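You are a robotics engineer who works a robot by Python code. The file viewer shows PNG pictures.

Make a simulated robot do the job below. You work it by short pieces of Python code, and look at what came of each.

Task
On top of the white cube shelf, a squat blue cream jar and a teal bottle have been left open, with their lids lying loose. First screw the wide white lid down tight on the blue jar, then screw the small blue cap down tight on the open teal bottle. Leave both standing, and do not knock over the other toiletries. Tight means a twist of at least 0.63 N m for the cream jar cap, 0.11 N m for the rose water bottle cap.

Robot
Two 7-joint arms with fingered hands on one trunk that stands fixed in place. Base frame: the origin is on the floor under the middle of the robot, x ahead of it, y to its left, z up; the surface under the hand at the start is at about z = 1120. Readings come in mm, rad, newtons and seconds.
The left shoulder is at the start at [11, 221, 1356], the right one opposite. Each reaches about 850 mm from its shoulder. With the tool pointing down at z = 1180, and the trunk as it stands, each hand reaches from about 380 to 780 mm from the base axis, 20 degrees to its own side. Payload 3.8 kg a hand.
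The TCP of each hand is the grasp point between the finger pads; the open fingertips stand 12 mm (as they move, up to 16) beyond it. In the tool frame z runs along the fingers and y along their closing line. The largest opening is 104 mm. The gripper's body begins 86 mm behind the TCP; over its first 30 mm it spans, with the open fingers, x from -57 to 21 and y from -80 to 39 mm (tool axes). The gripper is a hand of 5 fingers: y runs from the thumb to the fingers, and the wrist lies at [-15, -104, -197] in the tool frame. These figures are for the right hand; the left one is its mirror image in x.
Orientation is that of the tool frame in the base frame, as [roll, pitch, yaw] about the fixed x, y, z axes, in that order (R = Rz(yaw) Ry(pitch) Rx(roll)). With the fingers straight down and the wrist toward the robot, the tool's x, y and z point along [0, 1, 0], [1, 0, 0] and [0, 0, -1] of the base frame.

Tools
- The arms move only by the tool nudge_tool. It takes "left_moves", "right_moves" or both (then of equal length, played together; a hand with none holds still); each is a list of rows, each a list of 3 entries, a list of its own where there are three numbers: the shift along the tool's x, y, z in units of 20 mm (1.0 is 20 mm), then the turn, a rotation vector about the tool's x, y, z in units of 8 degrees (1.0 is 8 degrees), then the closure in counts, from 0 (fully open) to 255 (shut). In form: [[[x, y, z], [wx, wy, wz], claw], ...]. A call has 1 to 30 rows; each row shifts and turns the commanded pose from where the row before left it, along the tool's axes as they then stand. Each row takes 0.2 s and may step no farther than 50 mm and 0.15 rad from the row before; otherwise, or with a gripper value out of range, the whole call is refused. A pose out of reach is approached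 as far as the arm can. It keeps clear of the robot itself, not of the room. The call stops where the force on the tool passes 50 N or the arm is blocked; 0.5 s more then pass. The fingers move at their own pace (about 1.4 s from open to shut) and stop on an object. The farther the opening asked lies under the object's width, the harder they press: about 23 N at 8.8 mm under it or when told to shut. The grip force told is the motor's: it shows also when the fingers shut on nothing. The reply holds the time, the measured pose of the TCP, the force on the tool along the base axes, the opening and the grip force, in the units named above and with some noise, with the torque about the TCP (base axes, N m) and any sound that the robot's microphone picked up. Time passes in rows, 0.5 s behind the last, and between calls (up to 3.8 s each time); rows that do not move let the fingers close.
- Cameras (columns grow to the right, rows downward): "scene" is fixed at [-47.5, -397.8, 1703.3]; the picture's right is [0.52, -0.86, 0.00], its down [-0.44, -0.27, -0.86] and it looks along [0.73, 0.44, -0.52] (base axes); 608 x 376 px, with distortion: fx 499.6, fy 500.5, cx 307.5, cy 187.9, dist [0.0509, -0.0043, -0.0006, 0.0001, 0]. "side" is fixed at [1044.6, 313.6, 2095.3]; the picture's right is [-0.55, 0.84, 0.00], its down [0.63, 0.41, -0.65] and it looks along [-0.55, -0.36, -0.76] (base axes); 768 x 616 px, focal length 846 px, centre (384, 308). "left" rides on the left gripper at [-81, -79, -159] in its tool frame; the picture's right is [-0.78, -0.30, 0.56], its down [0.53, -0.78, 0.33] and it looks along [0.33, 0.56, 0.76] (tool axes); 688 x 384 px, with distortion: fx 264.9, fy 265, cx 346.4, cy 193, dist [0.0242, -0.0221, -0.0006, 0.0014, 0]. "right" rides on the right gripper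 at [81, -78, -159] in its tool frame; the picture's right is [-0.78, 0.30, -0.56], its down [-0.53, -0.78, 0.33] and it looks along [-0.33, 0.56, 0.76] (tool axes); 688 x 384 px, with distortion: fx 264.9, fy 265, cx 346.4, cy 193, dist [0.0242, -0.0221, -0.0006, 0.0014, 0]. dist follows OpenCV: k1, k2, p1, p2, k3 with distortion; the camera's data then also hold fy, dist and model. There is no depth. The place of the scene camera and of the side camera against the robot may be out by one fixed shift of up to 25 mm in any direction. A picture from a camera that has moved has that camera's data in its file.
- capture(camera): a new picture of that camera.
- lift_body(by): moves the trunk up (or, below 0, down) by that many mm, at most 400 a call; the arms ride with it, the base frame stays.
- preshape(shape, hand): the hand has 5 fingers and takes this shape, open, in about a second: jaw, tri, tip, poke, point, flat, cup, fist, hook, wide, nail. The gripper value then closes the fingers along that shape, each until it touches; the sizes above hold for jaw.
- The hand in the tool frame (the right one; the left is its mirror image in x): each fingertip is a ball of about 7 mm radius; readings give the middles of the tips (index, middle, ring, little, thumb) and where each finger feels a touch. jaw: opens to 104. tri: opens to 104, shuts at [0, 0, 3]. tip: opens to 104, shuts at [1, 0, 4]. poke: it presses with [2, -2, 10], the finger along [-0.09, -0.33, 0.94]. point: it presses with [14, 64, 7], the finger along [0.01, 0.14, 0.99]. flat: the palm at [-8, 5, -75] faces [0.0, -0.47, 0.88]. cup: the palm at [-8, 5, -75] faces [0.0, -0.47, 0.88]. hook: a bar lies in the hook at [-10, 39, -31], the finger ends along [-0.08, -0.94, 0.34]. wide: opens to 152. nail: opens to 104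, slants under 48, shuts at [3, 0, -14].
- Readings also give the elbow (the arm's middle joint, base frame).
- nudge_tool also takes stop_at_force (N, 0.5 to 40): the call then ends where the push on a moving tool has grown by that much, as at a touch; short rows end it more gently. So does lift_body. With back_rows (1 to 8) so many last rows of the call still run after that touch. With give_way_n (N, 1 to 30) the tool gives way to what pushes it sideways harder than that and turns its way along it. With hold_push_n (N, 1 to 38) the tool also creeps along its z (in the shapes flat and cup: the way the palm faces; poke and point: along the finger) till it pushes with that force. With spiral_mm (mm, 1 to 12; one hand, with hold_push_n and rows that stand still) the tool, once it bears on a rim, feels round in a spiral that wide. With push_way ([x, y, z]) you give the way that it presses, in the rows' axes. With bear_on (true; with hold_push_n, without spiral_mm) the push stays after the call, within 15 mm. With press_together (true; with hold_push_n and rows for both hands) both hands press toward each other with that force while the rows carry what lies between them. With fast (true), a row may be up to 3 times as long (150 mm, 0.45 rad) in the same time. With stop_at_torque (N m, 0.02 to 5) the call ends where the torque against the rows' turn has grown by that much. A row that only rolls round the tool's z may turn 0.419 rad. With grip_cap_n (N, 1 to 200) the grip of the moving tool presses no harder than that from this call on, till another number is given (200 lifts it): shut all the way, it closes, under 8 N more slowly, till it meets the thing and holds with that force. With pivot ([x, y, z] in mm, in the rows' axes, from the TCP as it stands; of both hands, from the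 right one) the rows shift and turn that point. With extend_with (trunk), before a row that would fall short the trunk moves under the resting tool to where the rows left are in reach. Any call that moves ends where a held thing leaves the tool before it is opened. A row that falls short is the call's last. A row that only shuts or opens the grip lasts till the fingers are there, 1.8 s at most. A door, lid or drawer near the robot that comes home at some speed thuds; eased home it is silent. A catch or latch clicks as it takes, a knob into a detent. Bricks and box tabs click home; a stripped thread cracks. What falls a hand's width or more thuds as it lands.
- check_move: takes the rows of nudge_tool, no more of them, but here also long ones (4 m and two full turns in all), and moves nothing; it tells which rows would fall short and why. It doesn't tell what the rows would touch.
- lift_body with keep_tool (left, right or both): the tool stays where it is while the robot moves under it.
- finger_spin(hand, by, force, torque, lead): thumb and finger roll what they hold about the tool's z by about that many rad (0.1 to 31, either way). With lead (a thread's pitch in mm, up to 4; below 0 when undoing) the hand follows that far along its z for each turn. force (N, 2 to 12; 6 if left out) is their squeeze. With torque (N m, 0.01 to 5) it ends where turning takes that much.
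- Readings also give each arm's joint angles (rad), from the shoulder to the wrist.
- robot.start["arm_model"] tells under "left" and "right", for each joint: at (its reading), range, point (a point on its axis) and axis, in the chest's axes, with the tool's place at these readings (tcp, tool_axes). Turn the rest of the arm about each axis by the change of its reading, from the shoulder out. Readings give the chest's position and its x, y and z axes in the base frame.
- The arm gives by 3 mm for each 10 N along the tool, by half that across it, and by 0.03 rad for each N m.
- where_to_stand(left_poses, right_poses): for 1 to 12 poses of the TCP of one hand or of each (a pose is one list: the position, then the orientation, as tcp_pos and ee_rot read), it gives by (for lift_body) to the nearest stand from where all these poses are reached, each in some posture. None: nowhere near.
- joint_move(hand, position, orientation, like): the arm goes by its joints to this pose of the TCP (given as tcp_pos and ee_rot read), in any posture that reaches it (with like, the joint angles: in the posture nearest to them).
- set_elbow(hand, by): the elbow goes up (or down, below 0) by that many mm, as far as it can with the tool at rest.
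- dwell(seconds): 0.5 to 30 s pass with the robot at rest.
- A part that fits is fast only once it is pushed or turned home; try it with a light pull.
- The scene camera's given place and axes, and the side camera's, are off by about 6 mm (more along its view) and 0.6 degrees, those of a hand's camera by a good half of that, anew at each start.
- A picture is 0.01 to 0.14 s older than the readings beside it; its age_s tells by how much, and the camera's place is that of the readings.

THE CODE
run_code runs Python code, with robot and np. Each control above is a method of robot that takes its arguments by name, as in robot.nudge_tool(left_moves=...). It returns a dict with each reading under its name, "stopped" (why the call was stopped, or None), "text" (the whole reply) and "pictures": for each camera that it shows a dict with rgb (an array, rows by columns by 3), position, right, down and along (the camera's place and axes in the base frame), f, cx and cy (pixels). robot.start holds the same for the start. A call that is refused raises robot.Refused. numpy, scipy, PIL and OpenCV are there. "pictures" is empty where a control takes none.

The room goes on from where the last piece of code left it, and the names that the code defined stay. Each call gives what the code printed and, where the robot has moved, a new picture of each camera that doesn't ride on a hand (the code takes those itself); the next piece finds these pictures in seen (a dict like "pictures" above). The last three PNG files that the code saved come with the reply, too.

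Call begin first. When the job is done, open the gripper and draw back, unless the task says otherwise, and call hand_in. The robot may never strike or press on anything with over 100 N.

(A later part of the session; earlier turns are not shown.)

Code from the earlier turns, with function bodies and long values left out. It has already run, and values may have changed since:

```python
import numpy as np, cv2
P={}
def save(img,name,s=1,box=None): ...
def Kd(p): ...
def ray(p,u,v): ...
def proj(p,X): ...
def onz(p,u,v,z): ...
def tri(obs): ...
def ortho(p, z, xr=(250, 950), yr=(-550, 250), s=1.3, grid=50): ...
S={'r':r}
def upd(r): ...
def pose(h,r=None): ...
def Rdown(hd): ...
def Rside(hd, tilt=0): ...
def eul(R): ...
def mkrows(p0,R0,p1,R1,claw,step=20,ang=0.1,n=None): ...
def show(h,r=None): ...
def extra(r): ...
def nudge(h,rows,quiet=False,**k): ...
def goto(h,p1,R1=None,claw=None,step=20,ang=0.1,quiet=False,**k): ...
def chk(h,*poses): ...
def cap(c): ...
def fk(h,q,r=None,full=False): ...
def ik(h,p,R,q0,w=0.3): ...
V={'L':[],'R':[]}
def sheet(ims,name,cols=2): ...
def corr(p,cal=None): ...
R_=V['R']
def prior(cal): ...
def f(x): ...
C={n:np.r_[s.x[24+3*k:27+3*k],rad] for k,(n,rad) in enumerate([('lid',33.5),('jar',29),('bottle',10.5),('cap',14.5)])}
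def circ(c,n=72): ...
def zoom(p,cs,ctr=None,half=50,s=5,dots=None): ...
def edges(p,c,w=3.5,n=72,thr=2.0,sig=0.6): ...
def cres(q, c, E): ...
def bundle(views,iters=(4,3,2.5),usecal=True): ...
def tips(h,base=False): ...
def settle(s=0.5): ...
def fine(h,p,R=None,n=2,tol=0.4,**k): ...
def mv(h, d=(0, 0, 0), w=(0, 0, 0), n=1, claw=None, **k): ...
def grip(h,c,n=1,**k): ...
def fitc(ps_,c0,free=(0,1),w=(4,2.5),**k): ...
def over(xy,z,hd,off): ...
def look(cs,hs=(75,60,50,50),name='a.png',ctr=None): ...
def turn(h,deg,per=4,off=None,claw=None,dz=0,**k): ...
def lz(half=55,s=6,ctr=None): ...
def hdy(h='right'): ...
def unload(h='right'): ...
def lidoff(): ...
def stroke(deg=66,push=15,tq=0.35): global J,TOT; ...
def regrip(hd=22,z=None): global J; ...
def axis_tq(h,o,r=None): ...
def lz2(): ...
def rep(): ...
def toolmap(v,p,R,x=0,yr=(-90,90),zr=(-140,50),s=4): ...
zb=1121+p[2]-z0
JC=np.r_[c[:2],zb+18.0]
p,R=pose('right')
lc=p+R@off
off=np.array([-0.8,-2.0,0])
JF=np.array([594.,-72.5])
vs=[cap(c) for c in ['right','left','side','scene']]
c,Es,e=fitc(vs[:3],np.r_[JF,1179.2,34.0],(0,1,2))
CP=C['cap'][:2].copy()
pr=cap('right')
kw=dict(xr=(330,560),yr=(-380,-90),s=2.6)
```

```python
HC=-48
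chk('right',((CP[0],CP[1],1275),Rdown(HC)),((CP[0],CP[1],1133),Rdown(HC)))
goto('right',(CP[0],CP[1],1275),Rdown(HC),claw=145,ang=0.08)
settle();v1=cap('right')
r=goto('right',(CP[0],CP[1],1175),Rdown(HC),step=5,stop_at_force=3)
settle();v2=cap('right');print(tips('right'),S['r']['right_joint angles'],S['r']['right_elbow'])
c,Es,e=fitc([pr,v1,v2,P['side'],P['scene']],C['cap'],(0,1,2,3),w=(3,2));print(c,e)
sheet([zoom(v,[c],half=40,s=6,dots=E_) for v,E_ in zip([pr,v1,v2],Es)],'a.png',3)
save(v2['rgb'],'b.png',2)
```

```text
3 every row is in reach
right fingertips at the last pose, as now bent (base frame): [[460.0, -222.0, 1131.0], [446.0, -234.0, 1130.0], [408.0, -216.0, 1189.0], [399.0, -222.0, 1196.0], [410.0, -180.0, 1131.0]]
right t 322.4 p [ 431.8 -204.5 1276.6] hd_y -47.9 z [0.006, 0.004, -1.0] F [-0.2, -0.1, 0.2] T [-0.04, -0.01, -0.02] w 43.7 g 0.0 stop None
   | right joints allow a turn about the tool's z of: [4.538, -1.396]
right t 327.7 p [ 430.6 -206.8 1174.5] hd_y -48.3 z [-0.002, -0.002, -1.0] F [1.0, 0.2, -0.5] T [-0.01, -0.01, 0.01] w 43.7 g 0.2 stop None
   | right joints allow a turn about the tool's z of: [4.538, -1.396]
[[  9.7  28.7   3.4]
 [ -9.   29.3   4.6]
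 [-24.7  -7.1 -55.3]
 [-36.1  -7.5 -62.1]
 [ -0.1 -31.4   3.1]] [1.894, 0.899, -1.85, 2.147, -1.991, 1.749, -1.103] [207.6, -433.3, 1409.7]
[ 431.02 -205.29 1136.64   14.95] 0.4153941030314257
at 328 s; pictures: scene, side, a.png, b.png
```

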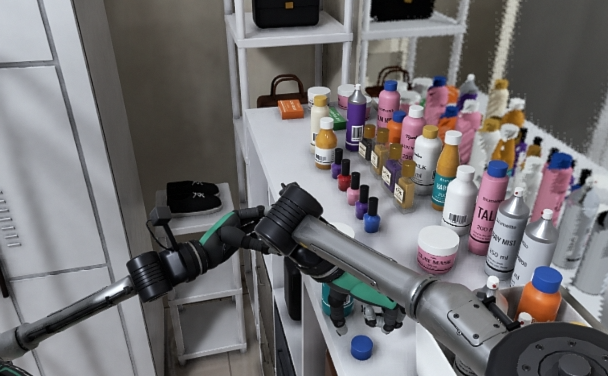

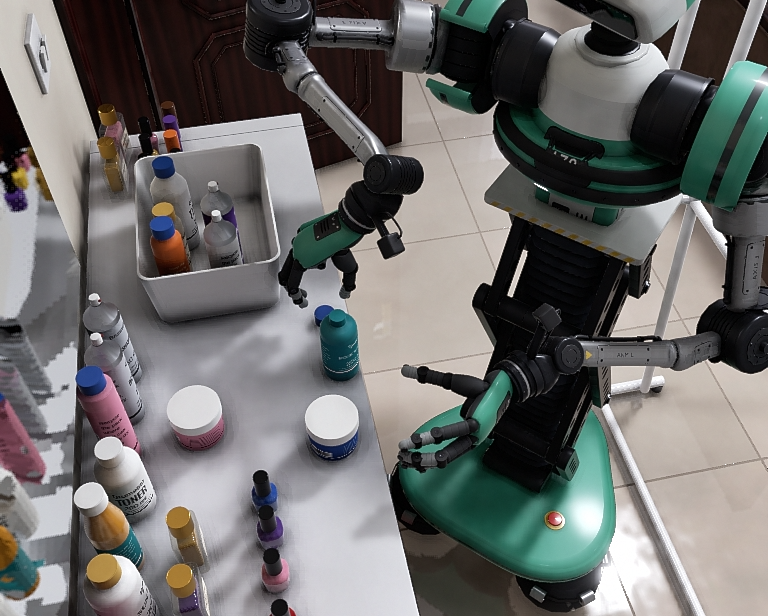

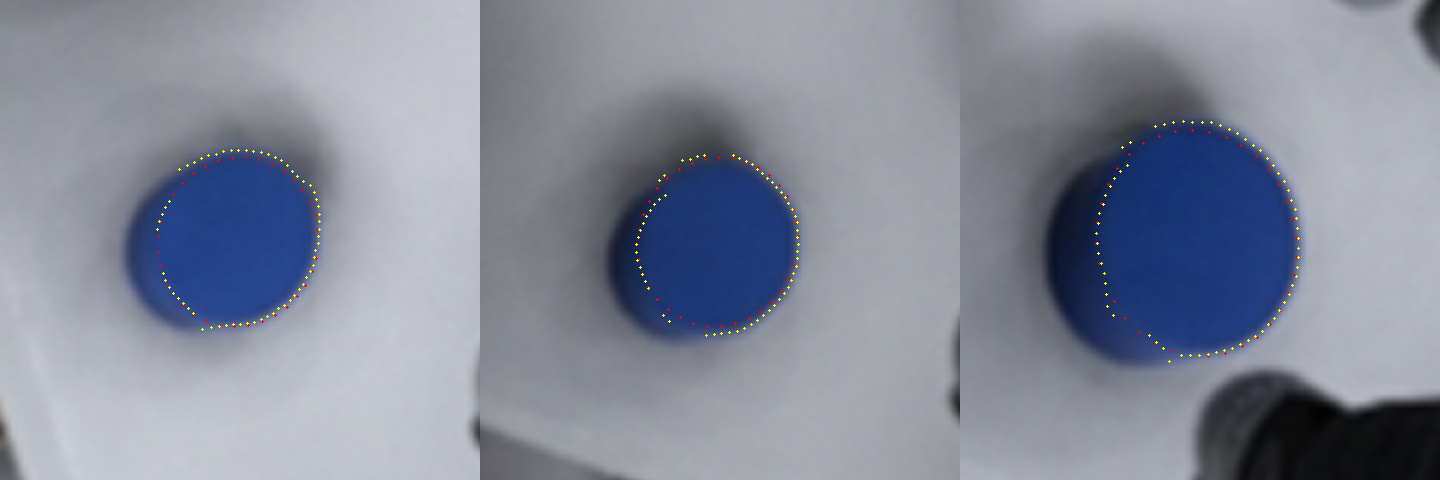

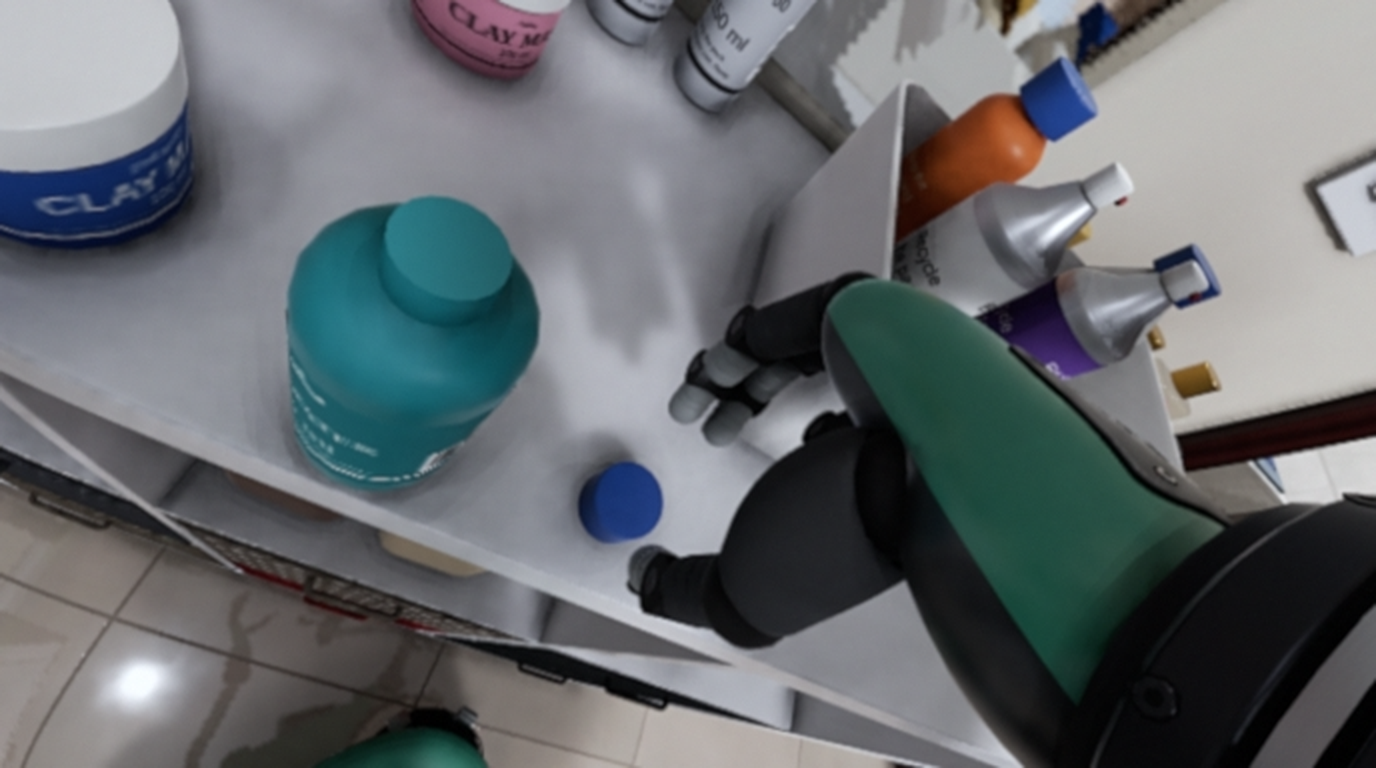

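```python
CP=np.array([431.2,-205.2]);CO=np.array([0,-1.5,0])
r=goto('right',*over(CP,1146,HC,CO),step=4,stop_at_force=2.5,quiet=True)
fine('right',*over(CP,1146,HC,CO),n=2,tol=0.9)
r=goto('right',*over(CP,1134.2,HC,CO),step=2,stop_at_force=2.5);print(over(CP,1134.2,HC,CO)[0])
v1=cap('right')
if not r['stopped']:
    grip('right',255,n=4,grip_cap_n=7);print(tips('right'))
v2=cap('right');cc=np.r_[CP,1137.5,15.2]
sheet([zoom(v,[cc],half=60,s=5) for v in [v1,v2]],'a.png',2)
```

```text
right t 333.4 p [ 429.  -206.5 1145.9] hd_y -47.8 z [-0.004, -0.004, -1.0] F [-0.4, 0.3, -0.1] T [0.0, -0.01, -0.03] w 43.7 g 0.0 stop None
right t 335.2 p [ 434.3 -206.2 1133.8] hd_y -47.7 z [0.003, 0.002, -1.0] F [0.8, -0.5, -0.7] T [-0.01, 0.01, -0.03] w 43.7 g 0.0 stop None
   | right joints allow a turn about the tool's z of: [4.538, -1.396]
[ 432.2  -206.31 1134.2 ]
right t 337.3 p [ 434.4 -206.1 1134.1] hd_y -47.7 z [0.004, 0.003, -1.0] F [0.0, 0.5, -0.4] T [0.0, -0.01, 0.0] w 23.9 g 4.6 stop None
   | left_mean force: [0.02, 0.17, -0.14]
   | right_mean force: [-0.02, -0.03, -0.02]
   | right_touch: [[6.4, 11.8, 4.3], [-7.1, 13.0, 4.0], -, -, [-1.1, -17.4, 1.8]]
   | right joints allow a turn about the tool's z of: [4.538, -1.396]
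[[  9.3  15.7   3.9]
 [ -8.3  17.8   4. ]
 [-24.8  -7.2 -61.2]
 [-35.6  -7.2 -66.7]
 [  0.5 -22.    2.7]]
at 337 s; pictures: scene, side, a.png
```

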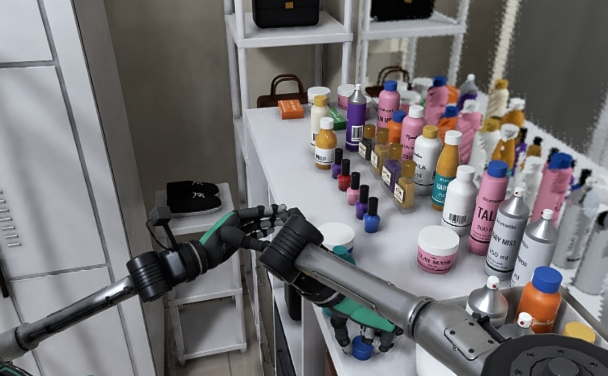

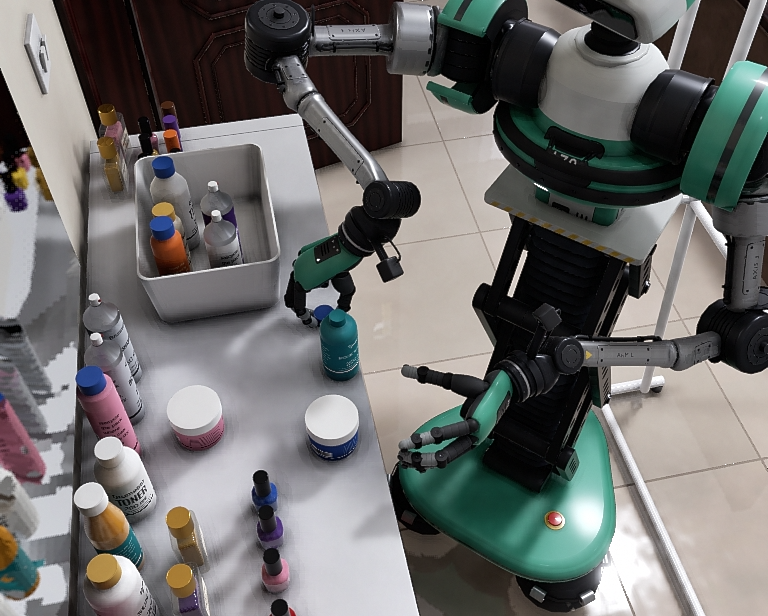

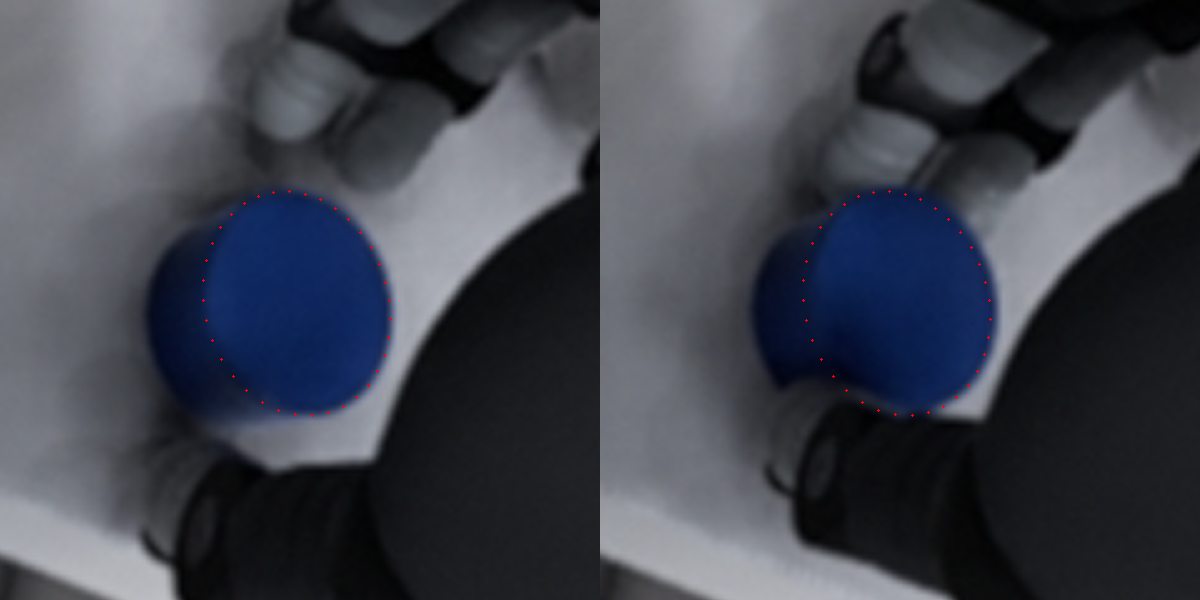

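```python
grip('right',255,n=4,grip_cap_n=10);zc0=pose('right')[0][2]
mv('right',(0,0,16),n=4,quiet=True)
p,R=pose('right');r=goto('right',(p[0],p[1],1290),step=5,stop_at_force=4)
goto('right',(450,-185,1295),Rdown(10),step=8,ang=0.08)
settle();print(tips('right'))
p,R=pose('right');c0=np.r_[p+R@[-2,-2.3,-(1137.5-zc0)],15.2]
vs=[cap(c) for c in ['right','left','side','scene']]
sheet([zoom(v,[c0,c0-[0,0,16.5,0]],half=h_,s=300/h_) for v,h_ in zip(vs,[50,30,30,30])],'a.png',2)
print(chk('left',((440,-70,1187),Rside(-48)),((495,-140,1187),Rside(-48))))
```

```text
right t 340.3 p [ 434.5 -206.1 1134.3] hd_y -47.7 z [0.005, 0.001, -1.0] F [0.1, 0.2, 0.4] T [-0.03, 0.02, 0.0] w 23.6 g 6.7 stop None
   | left_mean force: [0.12, -0.03, 0.0]
   | right_mean force: [-0.04, -0.3, 0.27]
   | right_touch: [[4.1, 11.6, 4.3], [-8.0, 13.2, 4.0], -, -, [-1.0, -16.0, 3.9]]
   | right joints allow a turn about the tool's z of: [4.538, -1.396]
right t 347.9 p [ 434.3 -206.3 1290.3] hd_y -47.7 z [0.003, 0.002, -1.0] F [0.2, -0.6, -0.7] T [0.03, 0.0, 0.0] w 23.8 g 7.2 stop None
   | right_touch: [[5.2, 11.2, 3.9], [-7.5, 13.4, 3.8], -, -, [0.1, -17.8, 2.8]]
   | right joints allow a turn about the tool's z of: [4.538, -1.396]
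right t 351.1 p [ 448.7 -185.8 1296.2] hd_y 9.6 z [0.006, 0.005, -1.0] F [-0.3, -0.1, 1.1] T [-0.03, -0.01, 0.02] w 21.8 g 7.4 stop None
   | right_touch: [[4.6, 11.7, 4.5], [-8.9, 12.6, 4.1], -, -, [-1.1, -17.5, 3.1]]
   | right joints allow a turn about the tool's z of: [5.585, -0.524]
[[  9.3  15.7   3.9]
 [ -8.2  18.    3.7]
 [-24.7  -4.6 -66.2]
 [-36.5  -5.  -71. ]
 [ -0.5 -22.    3. ]]
2 every row is in reach
left fingertips at the last pose, as now bent (base frame): [[540.0, -105.0, 1192.0], [543.0, -103.0, 1175.0], [541.0, -99.0, 1158.0], [526.0, -87.0, 1143.0], [453.0, -181.0, 1186.0]]
None
at 353 s; pictures: scene, side, a.png
```

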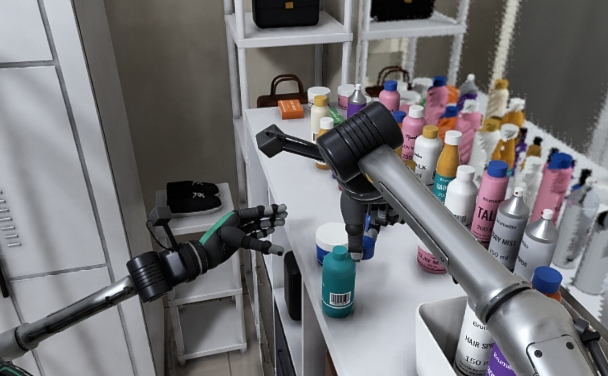

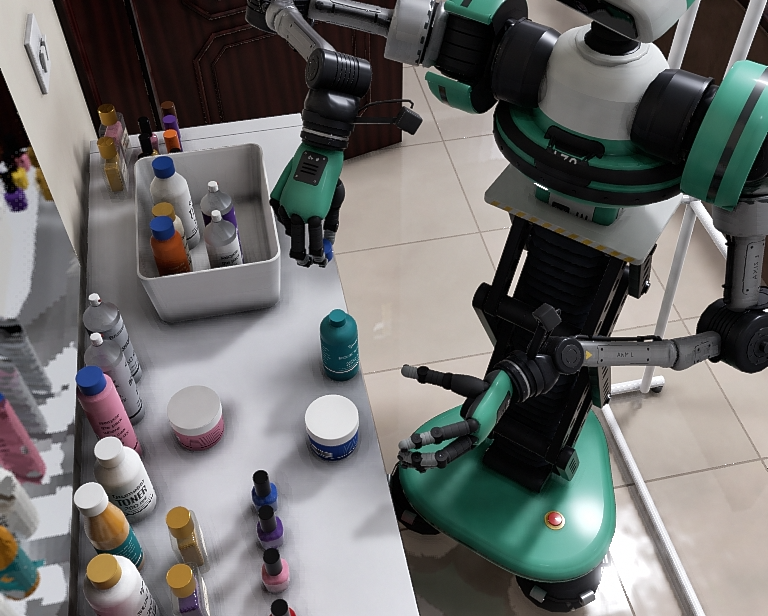

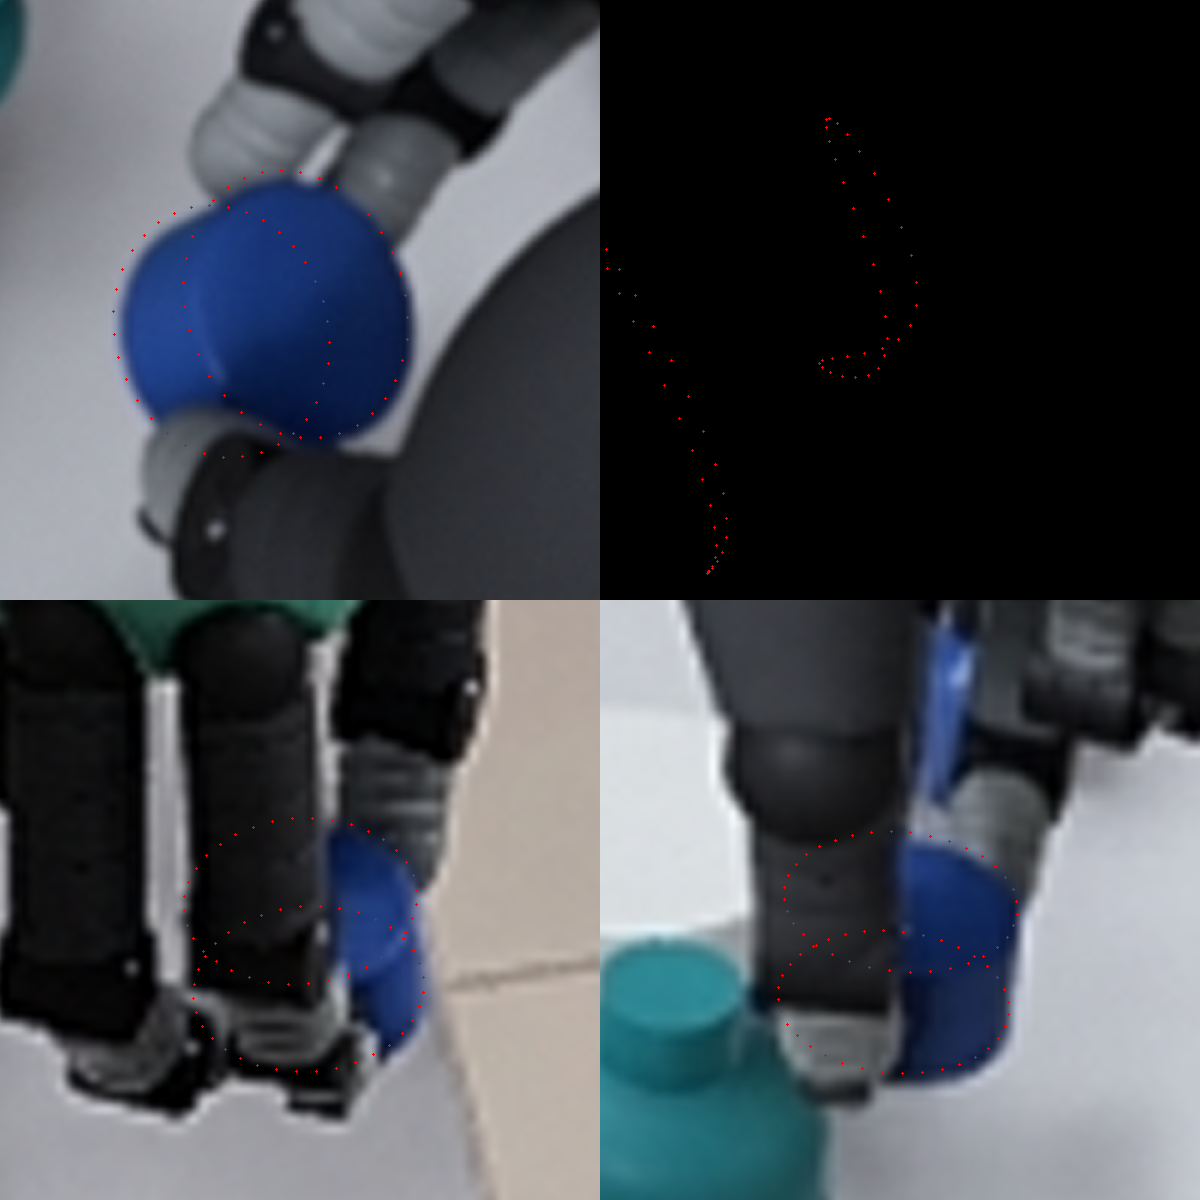

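```python
upd(robot.preshape(shape='tri',hand='left'))
B=C['bottle'][:2].copy();RB=Rside(-48)
goto('left',np.r_[B,1186]-RB[:,2]*130+RB[:,1]*40,RB,claw=55,step=12,quiet=True)
goto('left',np.r_[B,1186]-RB[:,2]*70,RB,step=10,stop_at_force=4)
settle();print(tips('left'),S['r']['left_joint angles'],S['r']['left_elbow'])
vs=[cap(c) for c in ['right','left','side','scene']]
for v in vs: print(fitc([v],C['bottle'],(0,1),w=(3,2))[::2])
c,Es,e=fitc(vs,C['bottle'],(0,1,2),w=(3,2));print(c,e)
sheet([zoom(v,[c,np.r_[c[:2],1205,26.5],np.r_[c[:2],1125,26.5]],half=h_,s=300/h_) for v,h_ in zip(vs,[75,100,50,50])],'a.png',2)
```

```text
left t 362.1 p [ 442.7  -82.1 1186.5] hd_y 41.9 z [0.667, -0.745, -0.004] F [-0.6, 0.1, 0.1] T [0.02, 0.02, 0.0] w 84.6 g 0.1 stop None
   | right_touch: [[6.8, 12.3, 4.0], [-7.1, 13.2, 3.3], -, -, [-0.6, -15.7, 2.7]]
   | left joints allow a turn about the tool's z of: [6.109, -0.175]
[[ -8.7  48.5   4.4]
 [  9.1  48.1   3.9]
 [ 24.6  -7.  -54.9]
 [ 35.7  -8.2 -62.5]
 [  0.1 -48.9   2.3]] [-0.047, 0.061, -0.796, 2.084, -1.016, -0.731, 2.456] [20.5, 216.2, 1059.7]
(array([ 489.76, -136.09, 1235.54,   10.91]), 0.1265516830957043)
(array([ 491.8 , -137.25, 1235.54,   10.91]), 0.32316320500292217)
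(array([ 489.6 , -134.23, 1235.54,   10.91]), 0.12409876447469244)
(array([ 489.82, -134.57, 1235.54,   10.91]), 0.11661909814818348)
[ 489.59 -135.43 1235.93   10.91] 0.33640524584032117
at 363 s; pictures: scene, side, a.png
```

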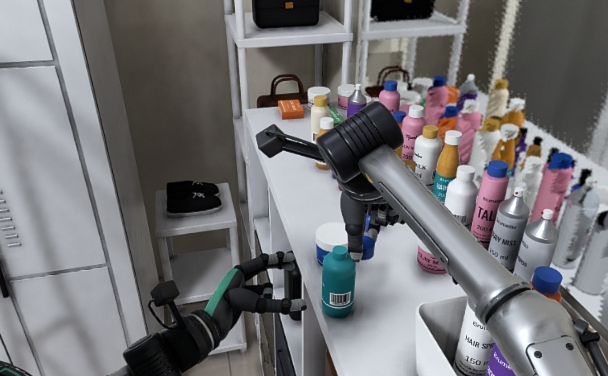

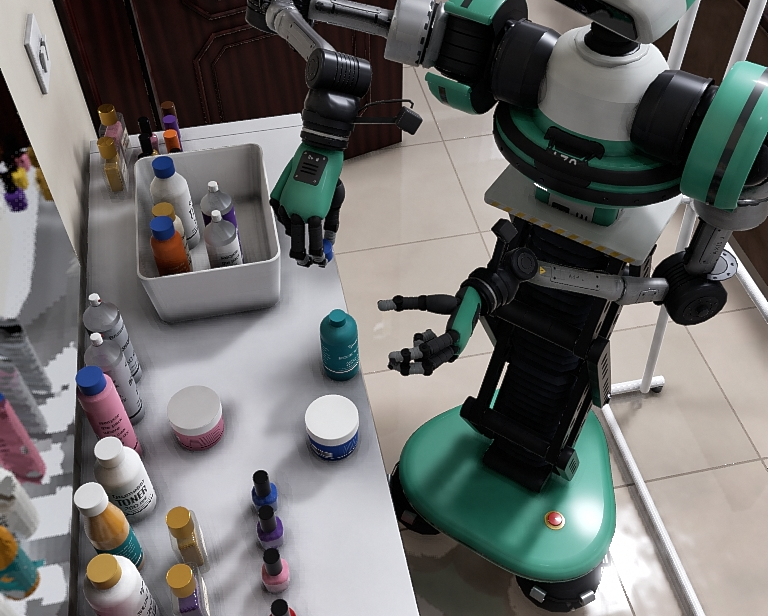

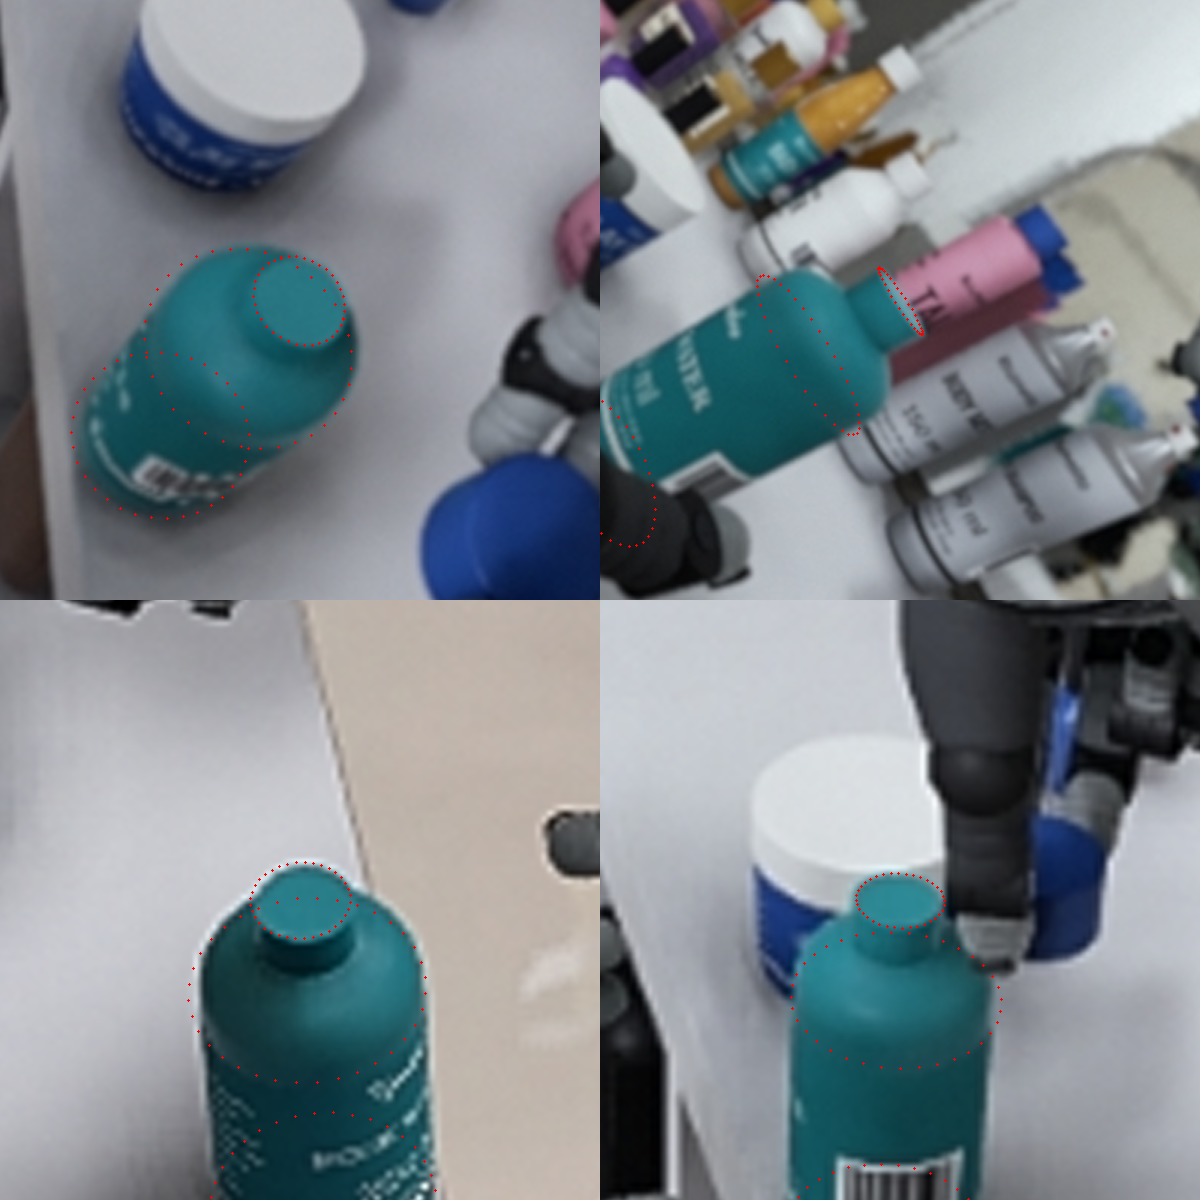

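```python
B=np.array([489.8,-135.5]);tgt=np.r_[B,1185]-RB@np.array([0,-1,2.5])
r=goto('left',tgt-RB[:,2]*15,RB,step=5,stop_at_force=2.5,quiet=True)
r=goto('left',tgt,RB,step=3,stop_at_force=2.5);print(tgt)
fine('left',tgt,RB,n=2,tol=1.3)
v1=cap('right')
grip('left',255,n=5,grip_cap_n=6)
grip('left',255,n=5,grip_cap_n=14);print(tips('left'))
goto('right',(470,-165,1285),Rdown(15),step=8);settle()
vs=[cap(c) for c in ['right','left','side','scene']]
for v in vs: print(fitc([v],c,(0,1),w=(3,2))[::2])
sheet([zoom(v,[c],half=h_,s=300/h_) for v,h_ in zip(vs,[120,120,60,60])],'a.png',2)
```

```text
left t 367.2 p [ 490.3 -134.4 1185.3] hd_y 42.0 z [0.669, -0.743, 0.005] F [-0.3, 0.2, -0.2] T [-0.03, 0.02, -0.01] w 84.6 g 0.0 stop None
   | right_touch: [[6.3, 11.8, 4.1], [-8.4, 13.1, 4.1], -, -, [-1.8, -16.4, 3.4]]
   | left joints allow a turn about the tool's z of: [6.283, -0.524]
[ 488.87 -132.97 1185.  ]
left t 368.4 p [ 488.4 -134.2 1185.6] hd_y 42.2 z [0.672, -0.741, 0.002] F [0.3, -0.2, -0.4] T [-0.02, 0.01, 0.0] w 84.6 g 0.0 stop None
left t 371.3 p [ 488.6 -134.3 1185.9] hd_y 42.3 z [0.673, -0.739, 0.002] F [0.3, 0.0, 0.9] T [0.01, -0.03, 0.0] w 44.8 g 6.0 stop None
   | left_mean force: [-0.04, 0.04, 0.13]
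   | left_touch: [[-9.0, 20.9, 2.8], [8.5, 20.6, 2.5], -, -, [-0.3, -28.2, 2.6]]
   | right_mean force: [0.03, 0.18, -0.16]
   | right_touch: [[6.2, 11.3, 4.2], [-6.8, 12.9, 3.7], -, -, [-1.8, -15.9, 2.7]]
   | left joints allow a turn about the tool's z of: [6.283, -0.524]
left t 372.4 p [ 488.5 -134.4 1185.6] hd_y 42.2 z [0.672, -0.741, 0.002] F [0.0, -0.9, 0.4] T [-0.04, 0.06, 0.01] w 42.0 g 14.5 stop None
   | left_mean force: [-0.01, -0.08, 0.07]
   | left_touch: [[-9.1, 20.3, 3.3], [8.3, 22.2, 3.0], -, -, [0.2, -28.3, 1.7]]
   | right_mean force: [0.04, -0.02, 0.12]
   | right_touch: [[5.9, 12.5, 3.7], [-8.8, 13.1, 4.6], -, -, [-1.3, -15.5, 2.4]]
   | left joints allow a turn about the tool's z of: [6.283, -0.524]
[[ -8.8  26.2   4. ]
 [  8.   26.4   2.4]
 [ 24.8  -4.2 -65. ]
 [ 37.1  -4.6 -70.4]
 [ -0.5 -33.4   3.4]]
right t 373.6 p [ 470.5 -163.4 1283.6] hd_y 15.3 z [-0.006, 0.002, -1.0] F [0.4, 0.4, -0.1] T [0.01, -0.02, -0.01] w 22.3 g 7.5 stop None
   | left_touch: [[-9.3, 21.1, 3.2], [8.3, 22.0, 1.5], -, -, [-0.8, -27.8, 1.8]]
   | right_touch: [[5.8, 11.0, 4.3], [-7.0, 12.8, 3.6], -, -, [-0.9, -15.2, 2.6]]
   | right joints allow a turn about the tool's z of: [2.793, -0.349]
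(array([ 485.67, -136.55, 1235.93,   10.91]), 0.15154899184571535)
(array([ 492.92, -141.56, 1235.93,   10.91]), 0.20038462175914298)
(array([ 485.25, -136.48, 1235.93,   10.91]), 0.16153648563927614)
(array([ 484.87, -136.93, 1235.93,   10.91]), 0.20377864618573716)
at 374 s; pictures: scene, side, a.png
```

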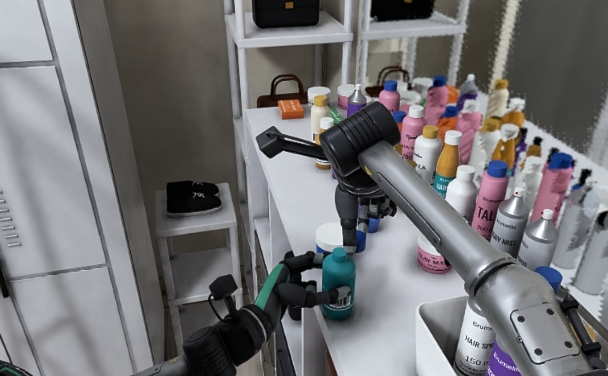

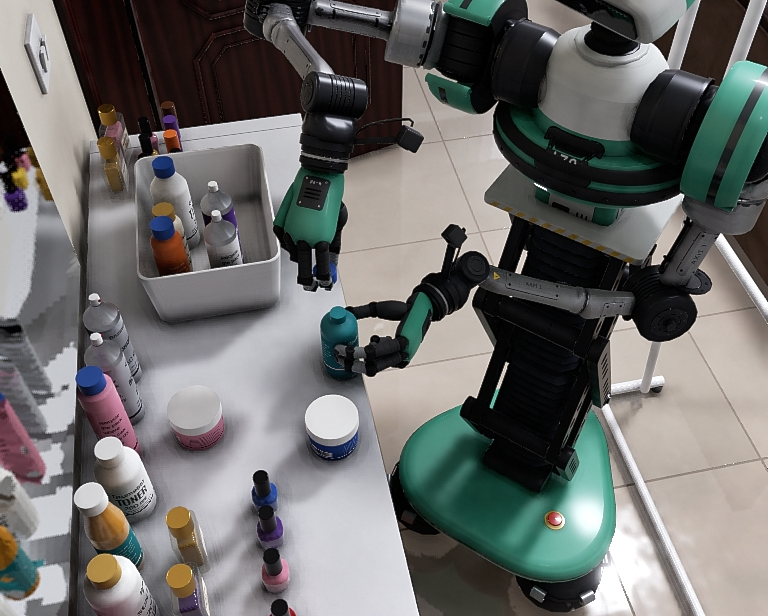

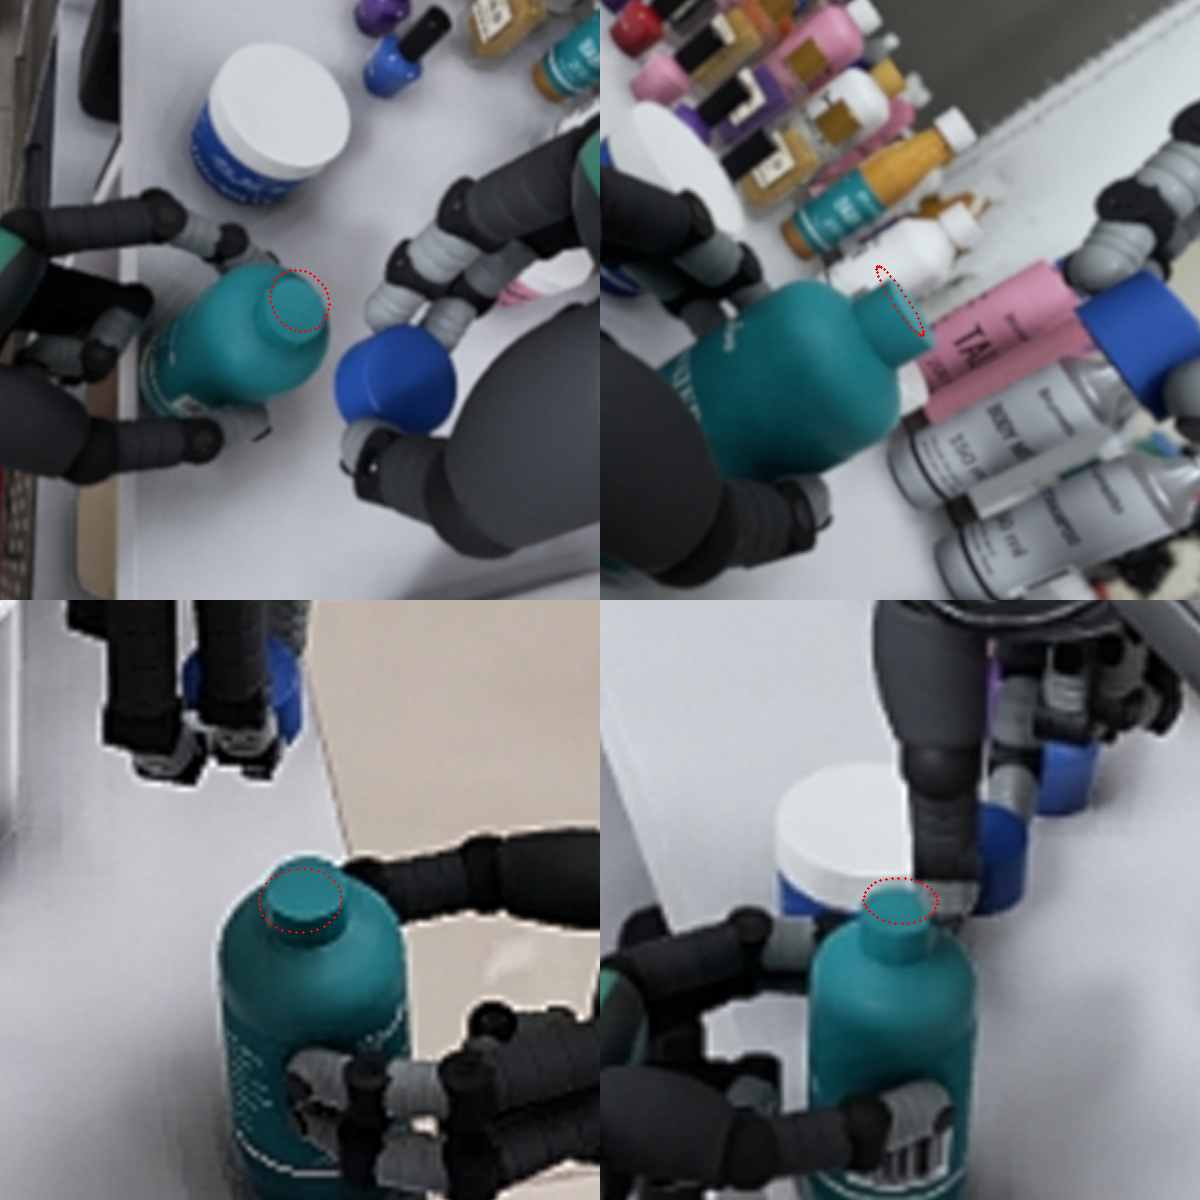

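```python
def crop(v,ctr,hw,hh,s):
    M=np.array([[s,0,-(ctr[0]-hw)*s],[0,s,-(ctr[1]-hh)*s]],float)
    return cv2.warpAffine(v['rgb'],M,(int(2*hw*s),int(2*hh*s)),flags=cv2.INTER_CUBIC)
def cmpb(side,scene):
    out=[]
    for a,b,ctr in [(P['side'],side,(340,345)),(P['scene'],scene,(339,283))]:
        A,Bm=crop(a,ctr,26,42,9),crop(b,ctr,26,42,9)
        m=((A[...,1].astype(int)-A[...,0])>25)&(A[...,1].astype(int)>A[...,2]-15)
        cs,_=cv2.findContours(m.astype(np.uint8),cv2.RETR_EXTERNAL,cv2.CHAIN_APPROX_NONE);cs=[max(cs,key=cv2.contourArea)]
        for im in(A,Bm): cv2.drawContours(im,cs,-1,(255,0,0),1);out.append(im)
    return out
sheet(cmpb(vs[2],vs[3]),'a.png',4)
```

```text
at 374 s; pictures: a.png
```

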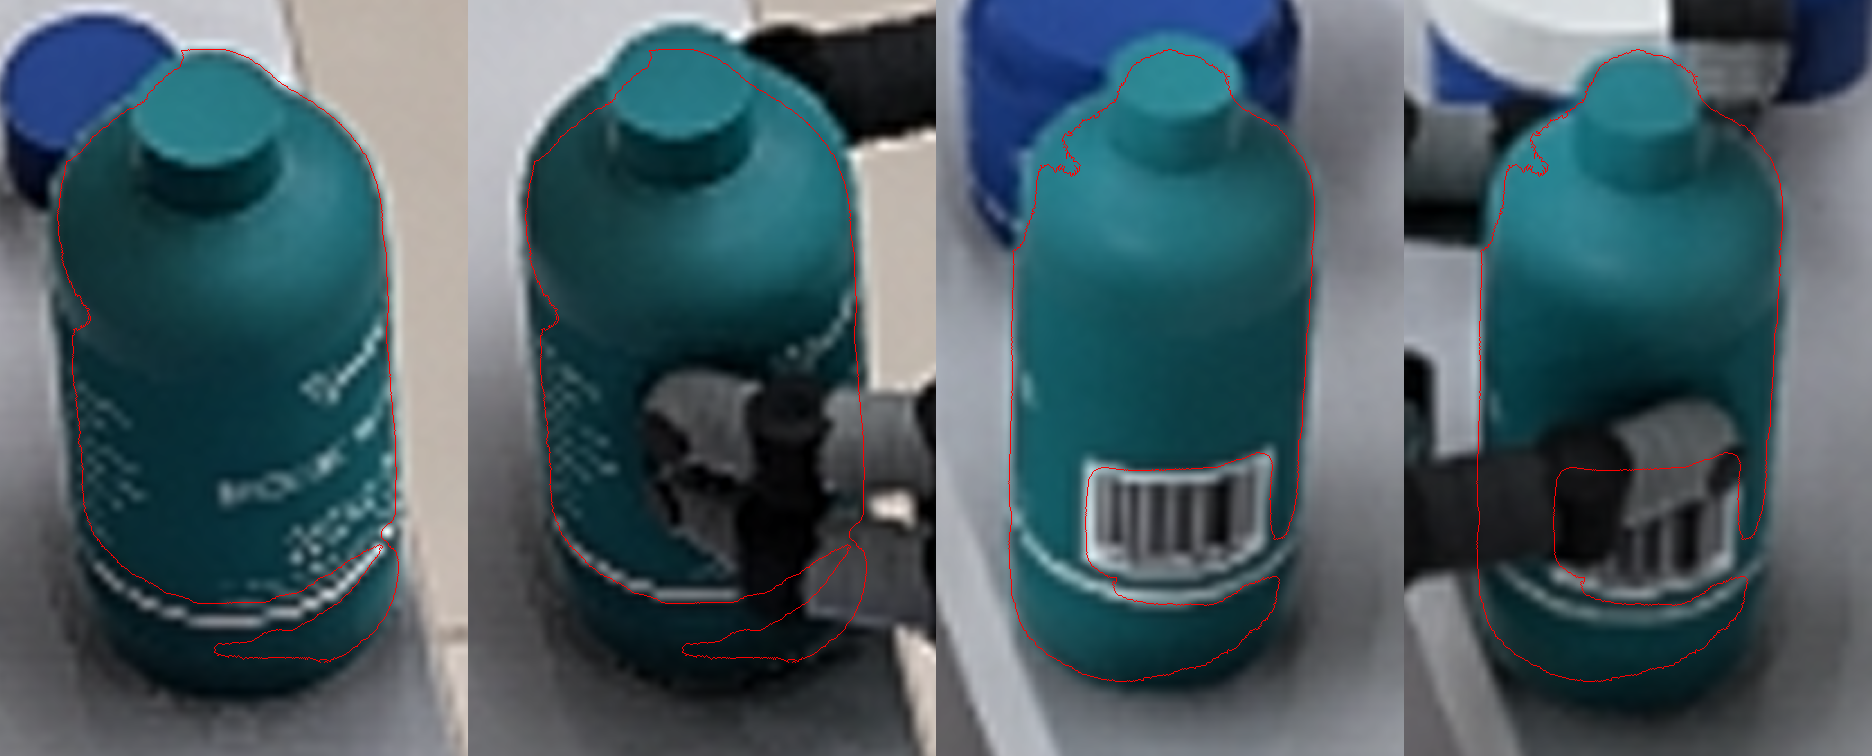

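```python
B=np.array([485.5,-136.6]);CO=np.array([-2.6,-2.7,0]);HB=25
goto('right',*over(B,1268,HB,CO),step=5,quiet=True)
goto('right',*over(B,1254,HB,CO),step=3,quiet=True)
print(over(B,1254,HB,CO)[0]);show('right')
def lookcap(name='a.png'):
    p,R=pose('right');cc=p+R@CO;print('cap axis',cc[:2],'minus neck',cc[:2]-B)
    return look([np.r_[B,1235.9,10.9],np.r_[cc[:2],p[2]+3.2,15.2],np.r_[cc[:2],p[2]-13.3,15.2]],hs=(50,50,30,30),ctr=np.r_[B,1240],name=name)
settle();W=lookcap();print(S['r']['right_joint angles'])
```

```text
[ 486.85 -133.1  1254.  ]
right t 377.5 p [ 487.1 -133.9 1253.4] hd_y 25.2 z [-0.001, -0.002, -1.0] F [0.9, 0.1, -0.5] T [0.01, -0.01, -0.01] w 22.3 g 6.7 stop None
cap axis [ 485.86 -137.3 ] minus neck [ 0.36 -0.7 ]
[1.929, 0.963, -1.696, 1.937, -1.674, 1.105, -2.538]
at 378 s; pictures: scene, side, a.png
```

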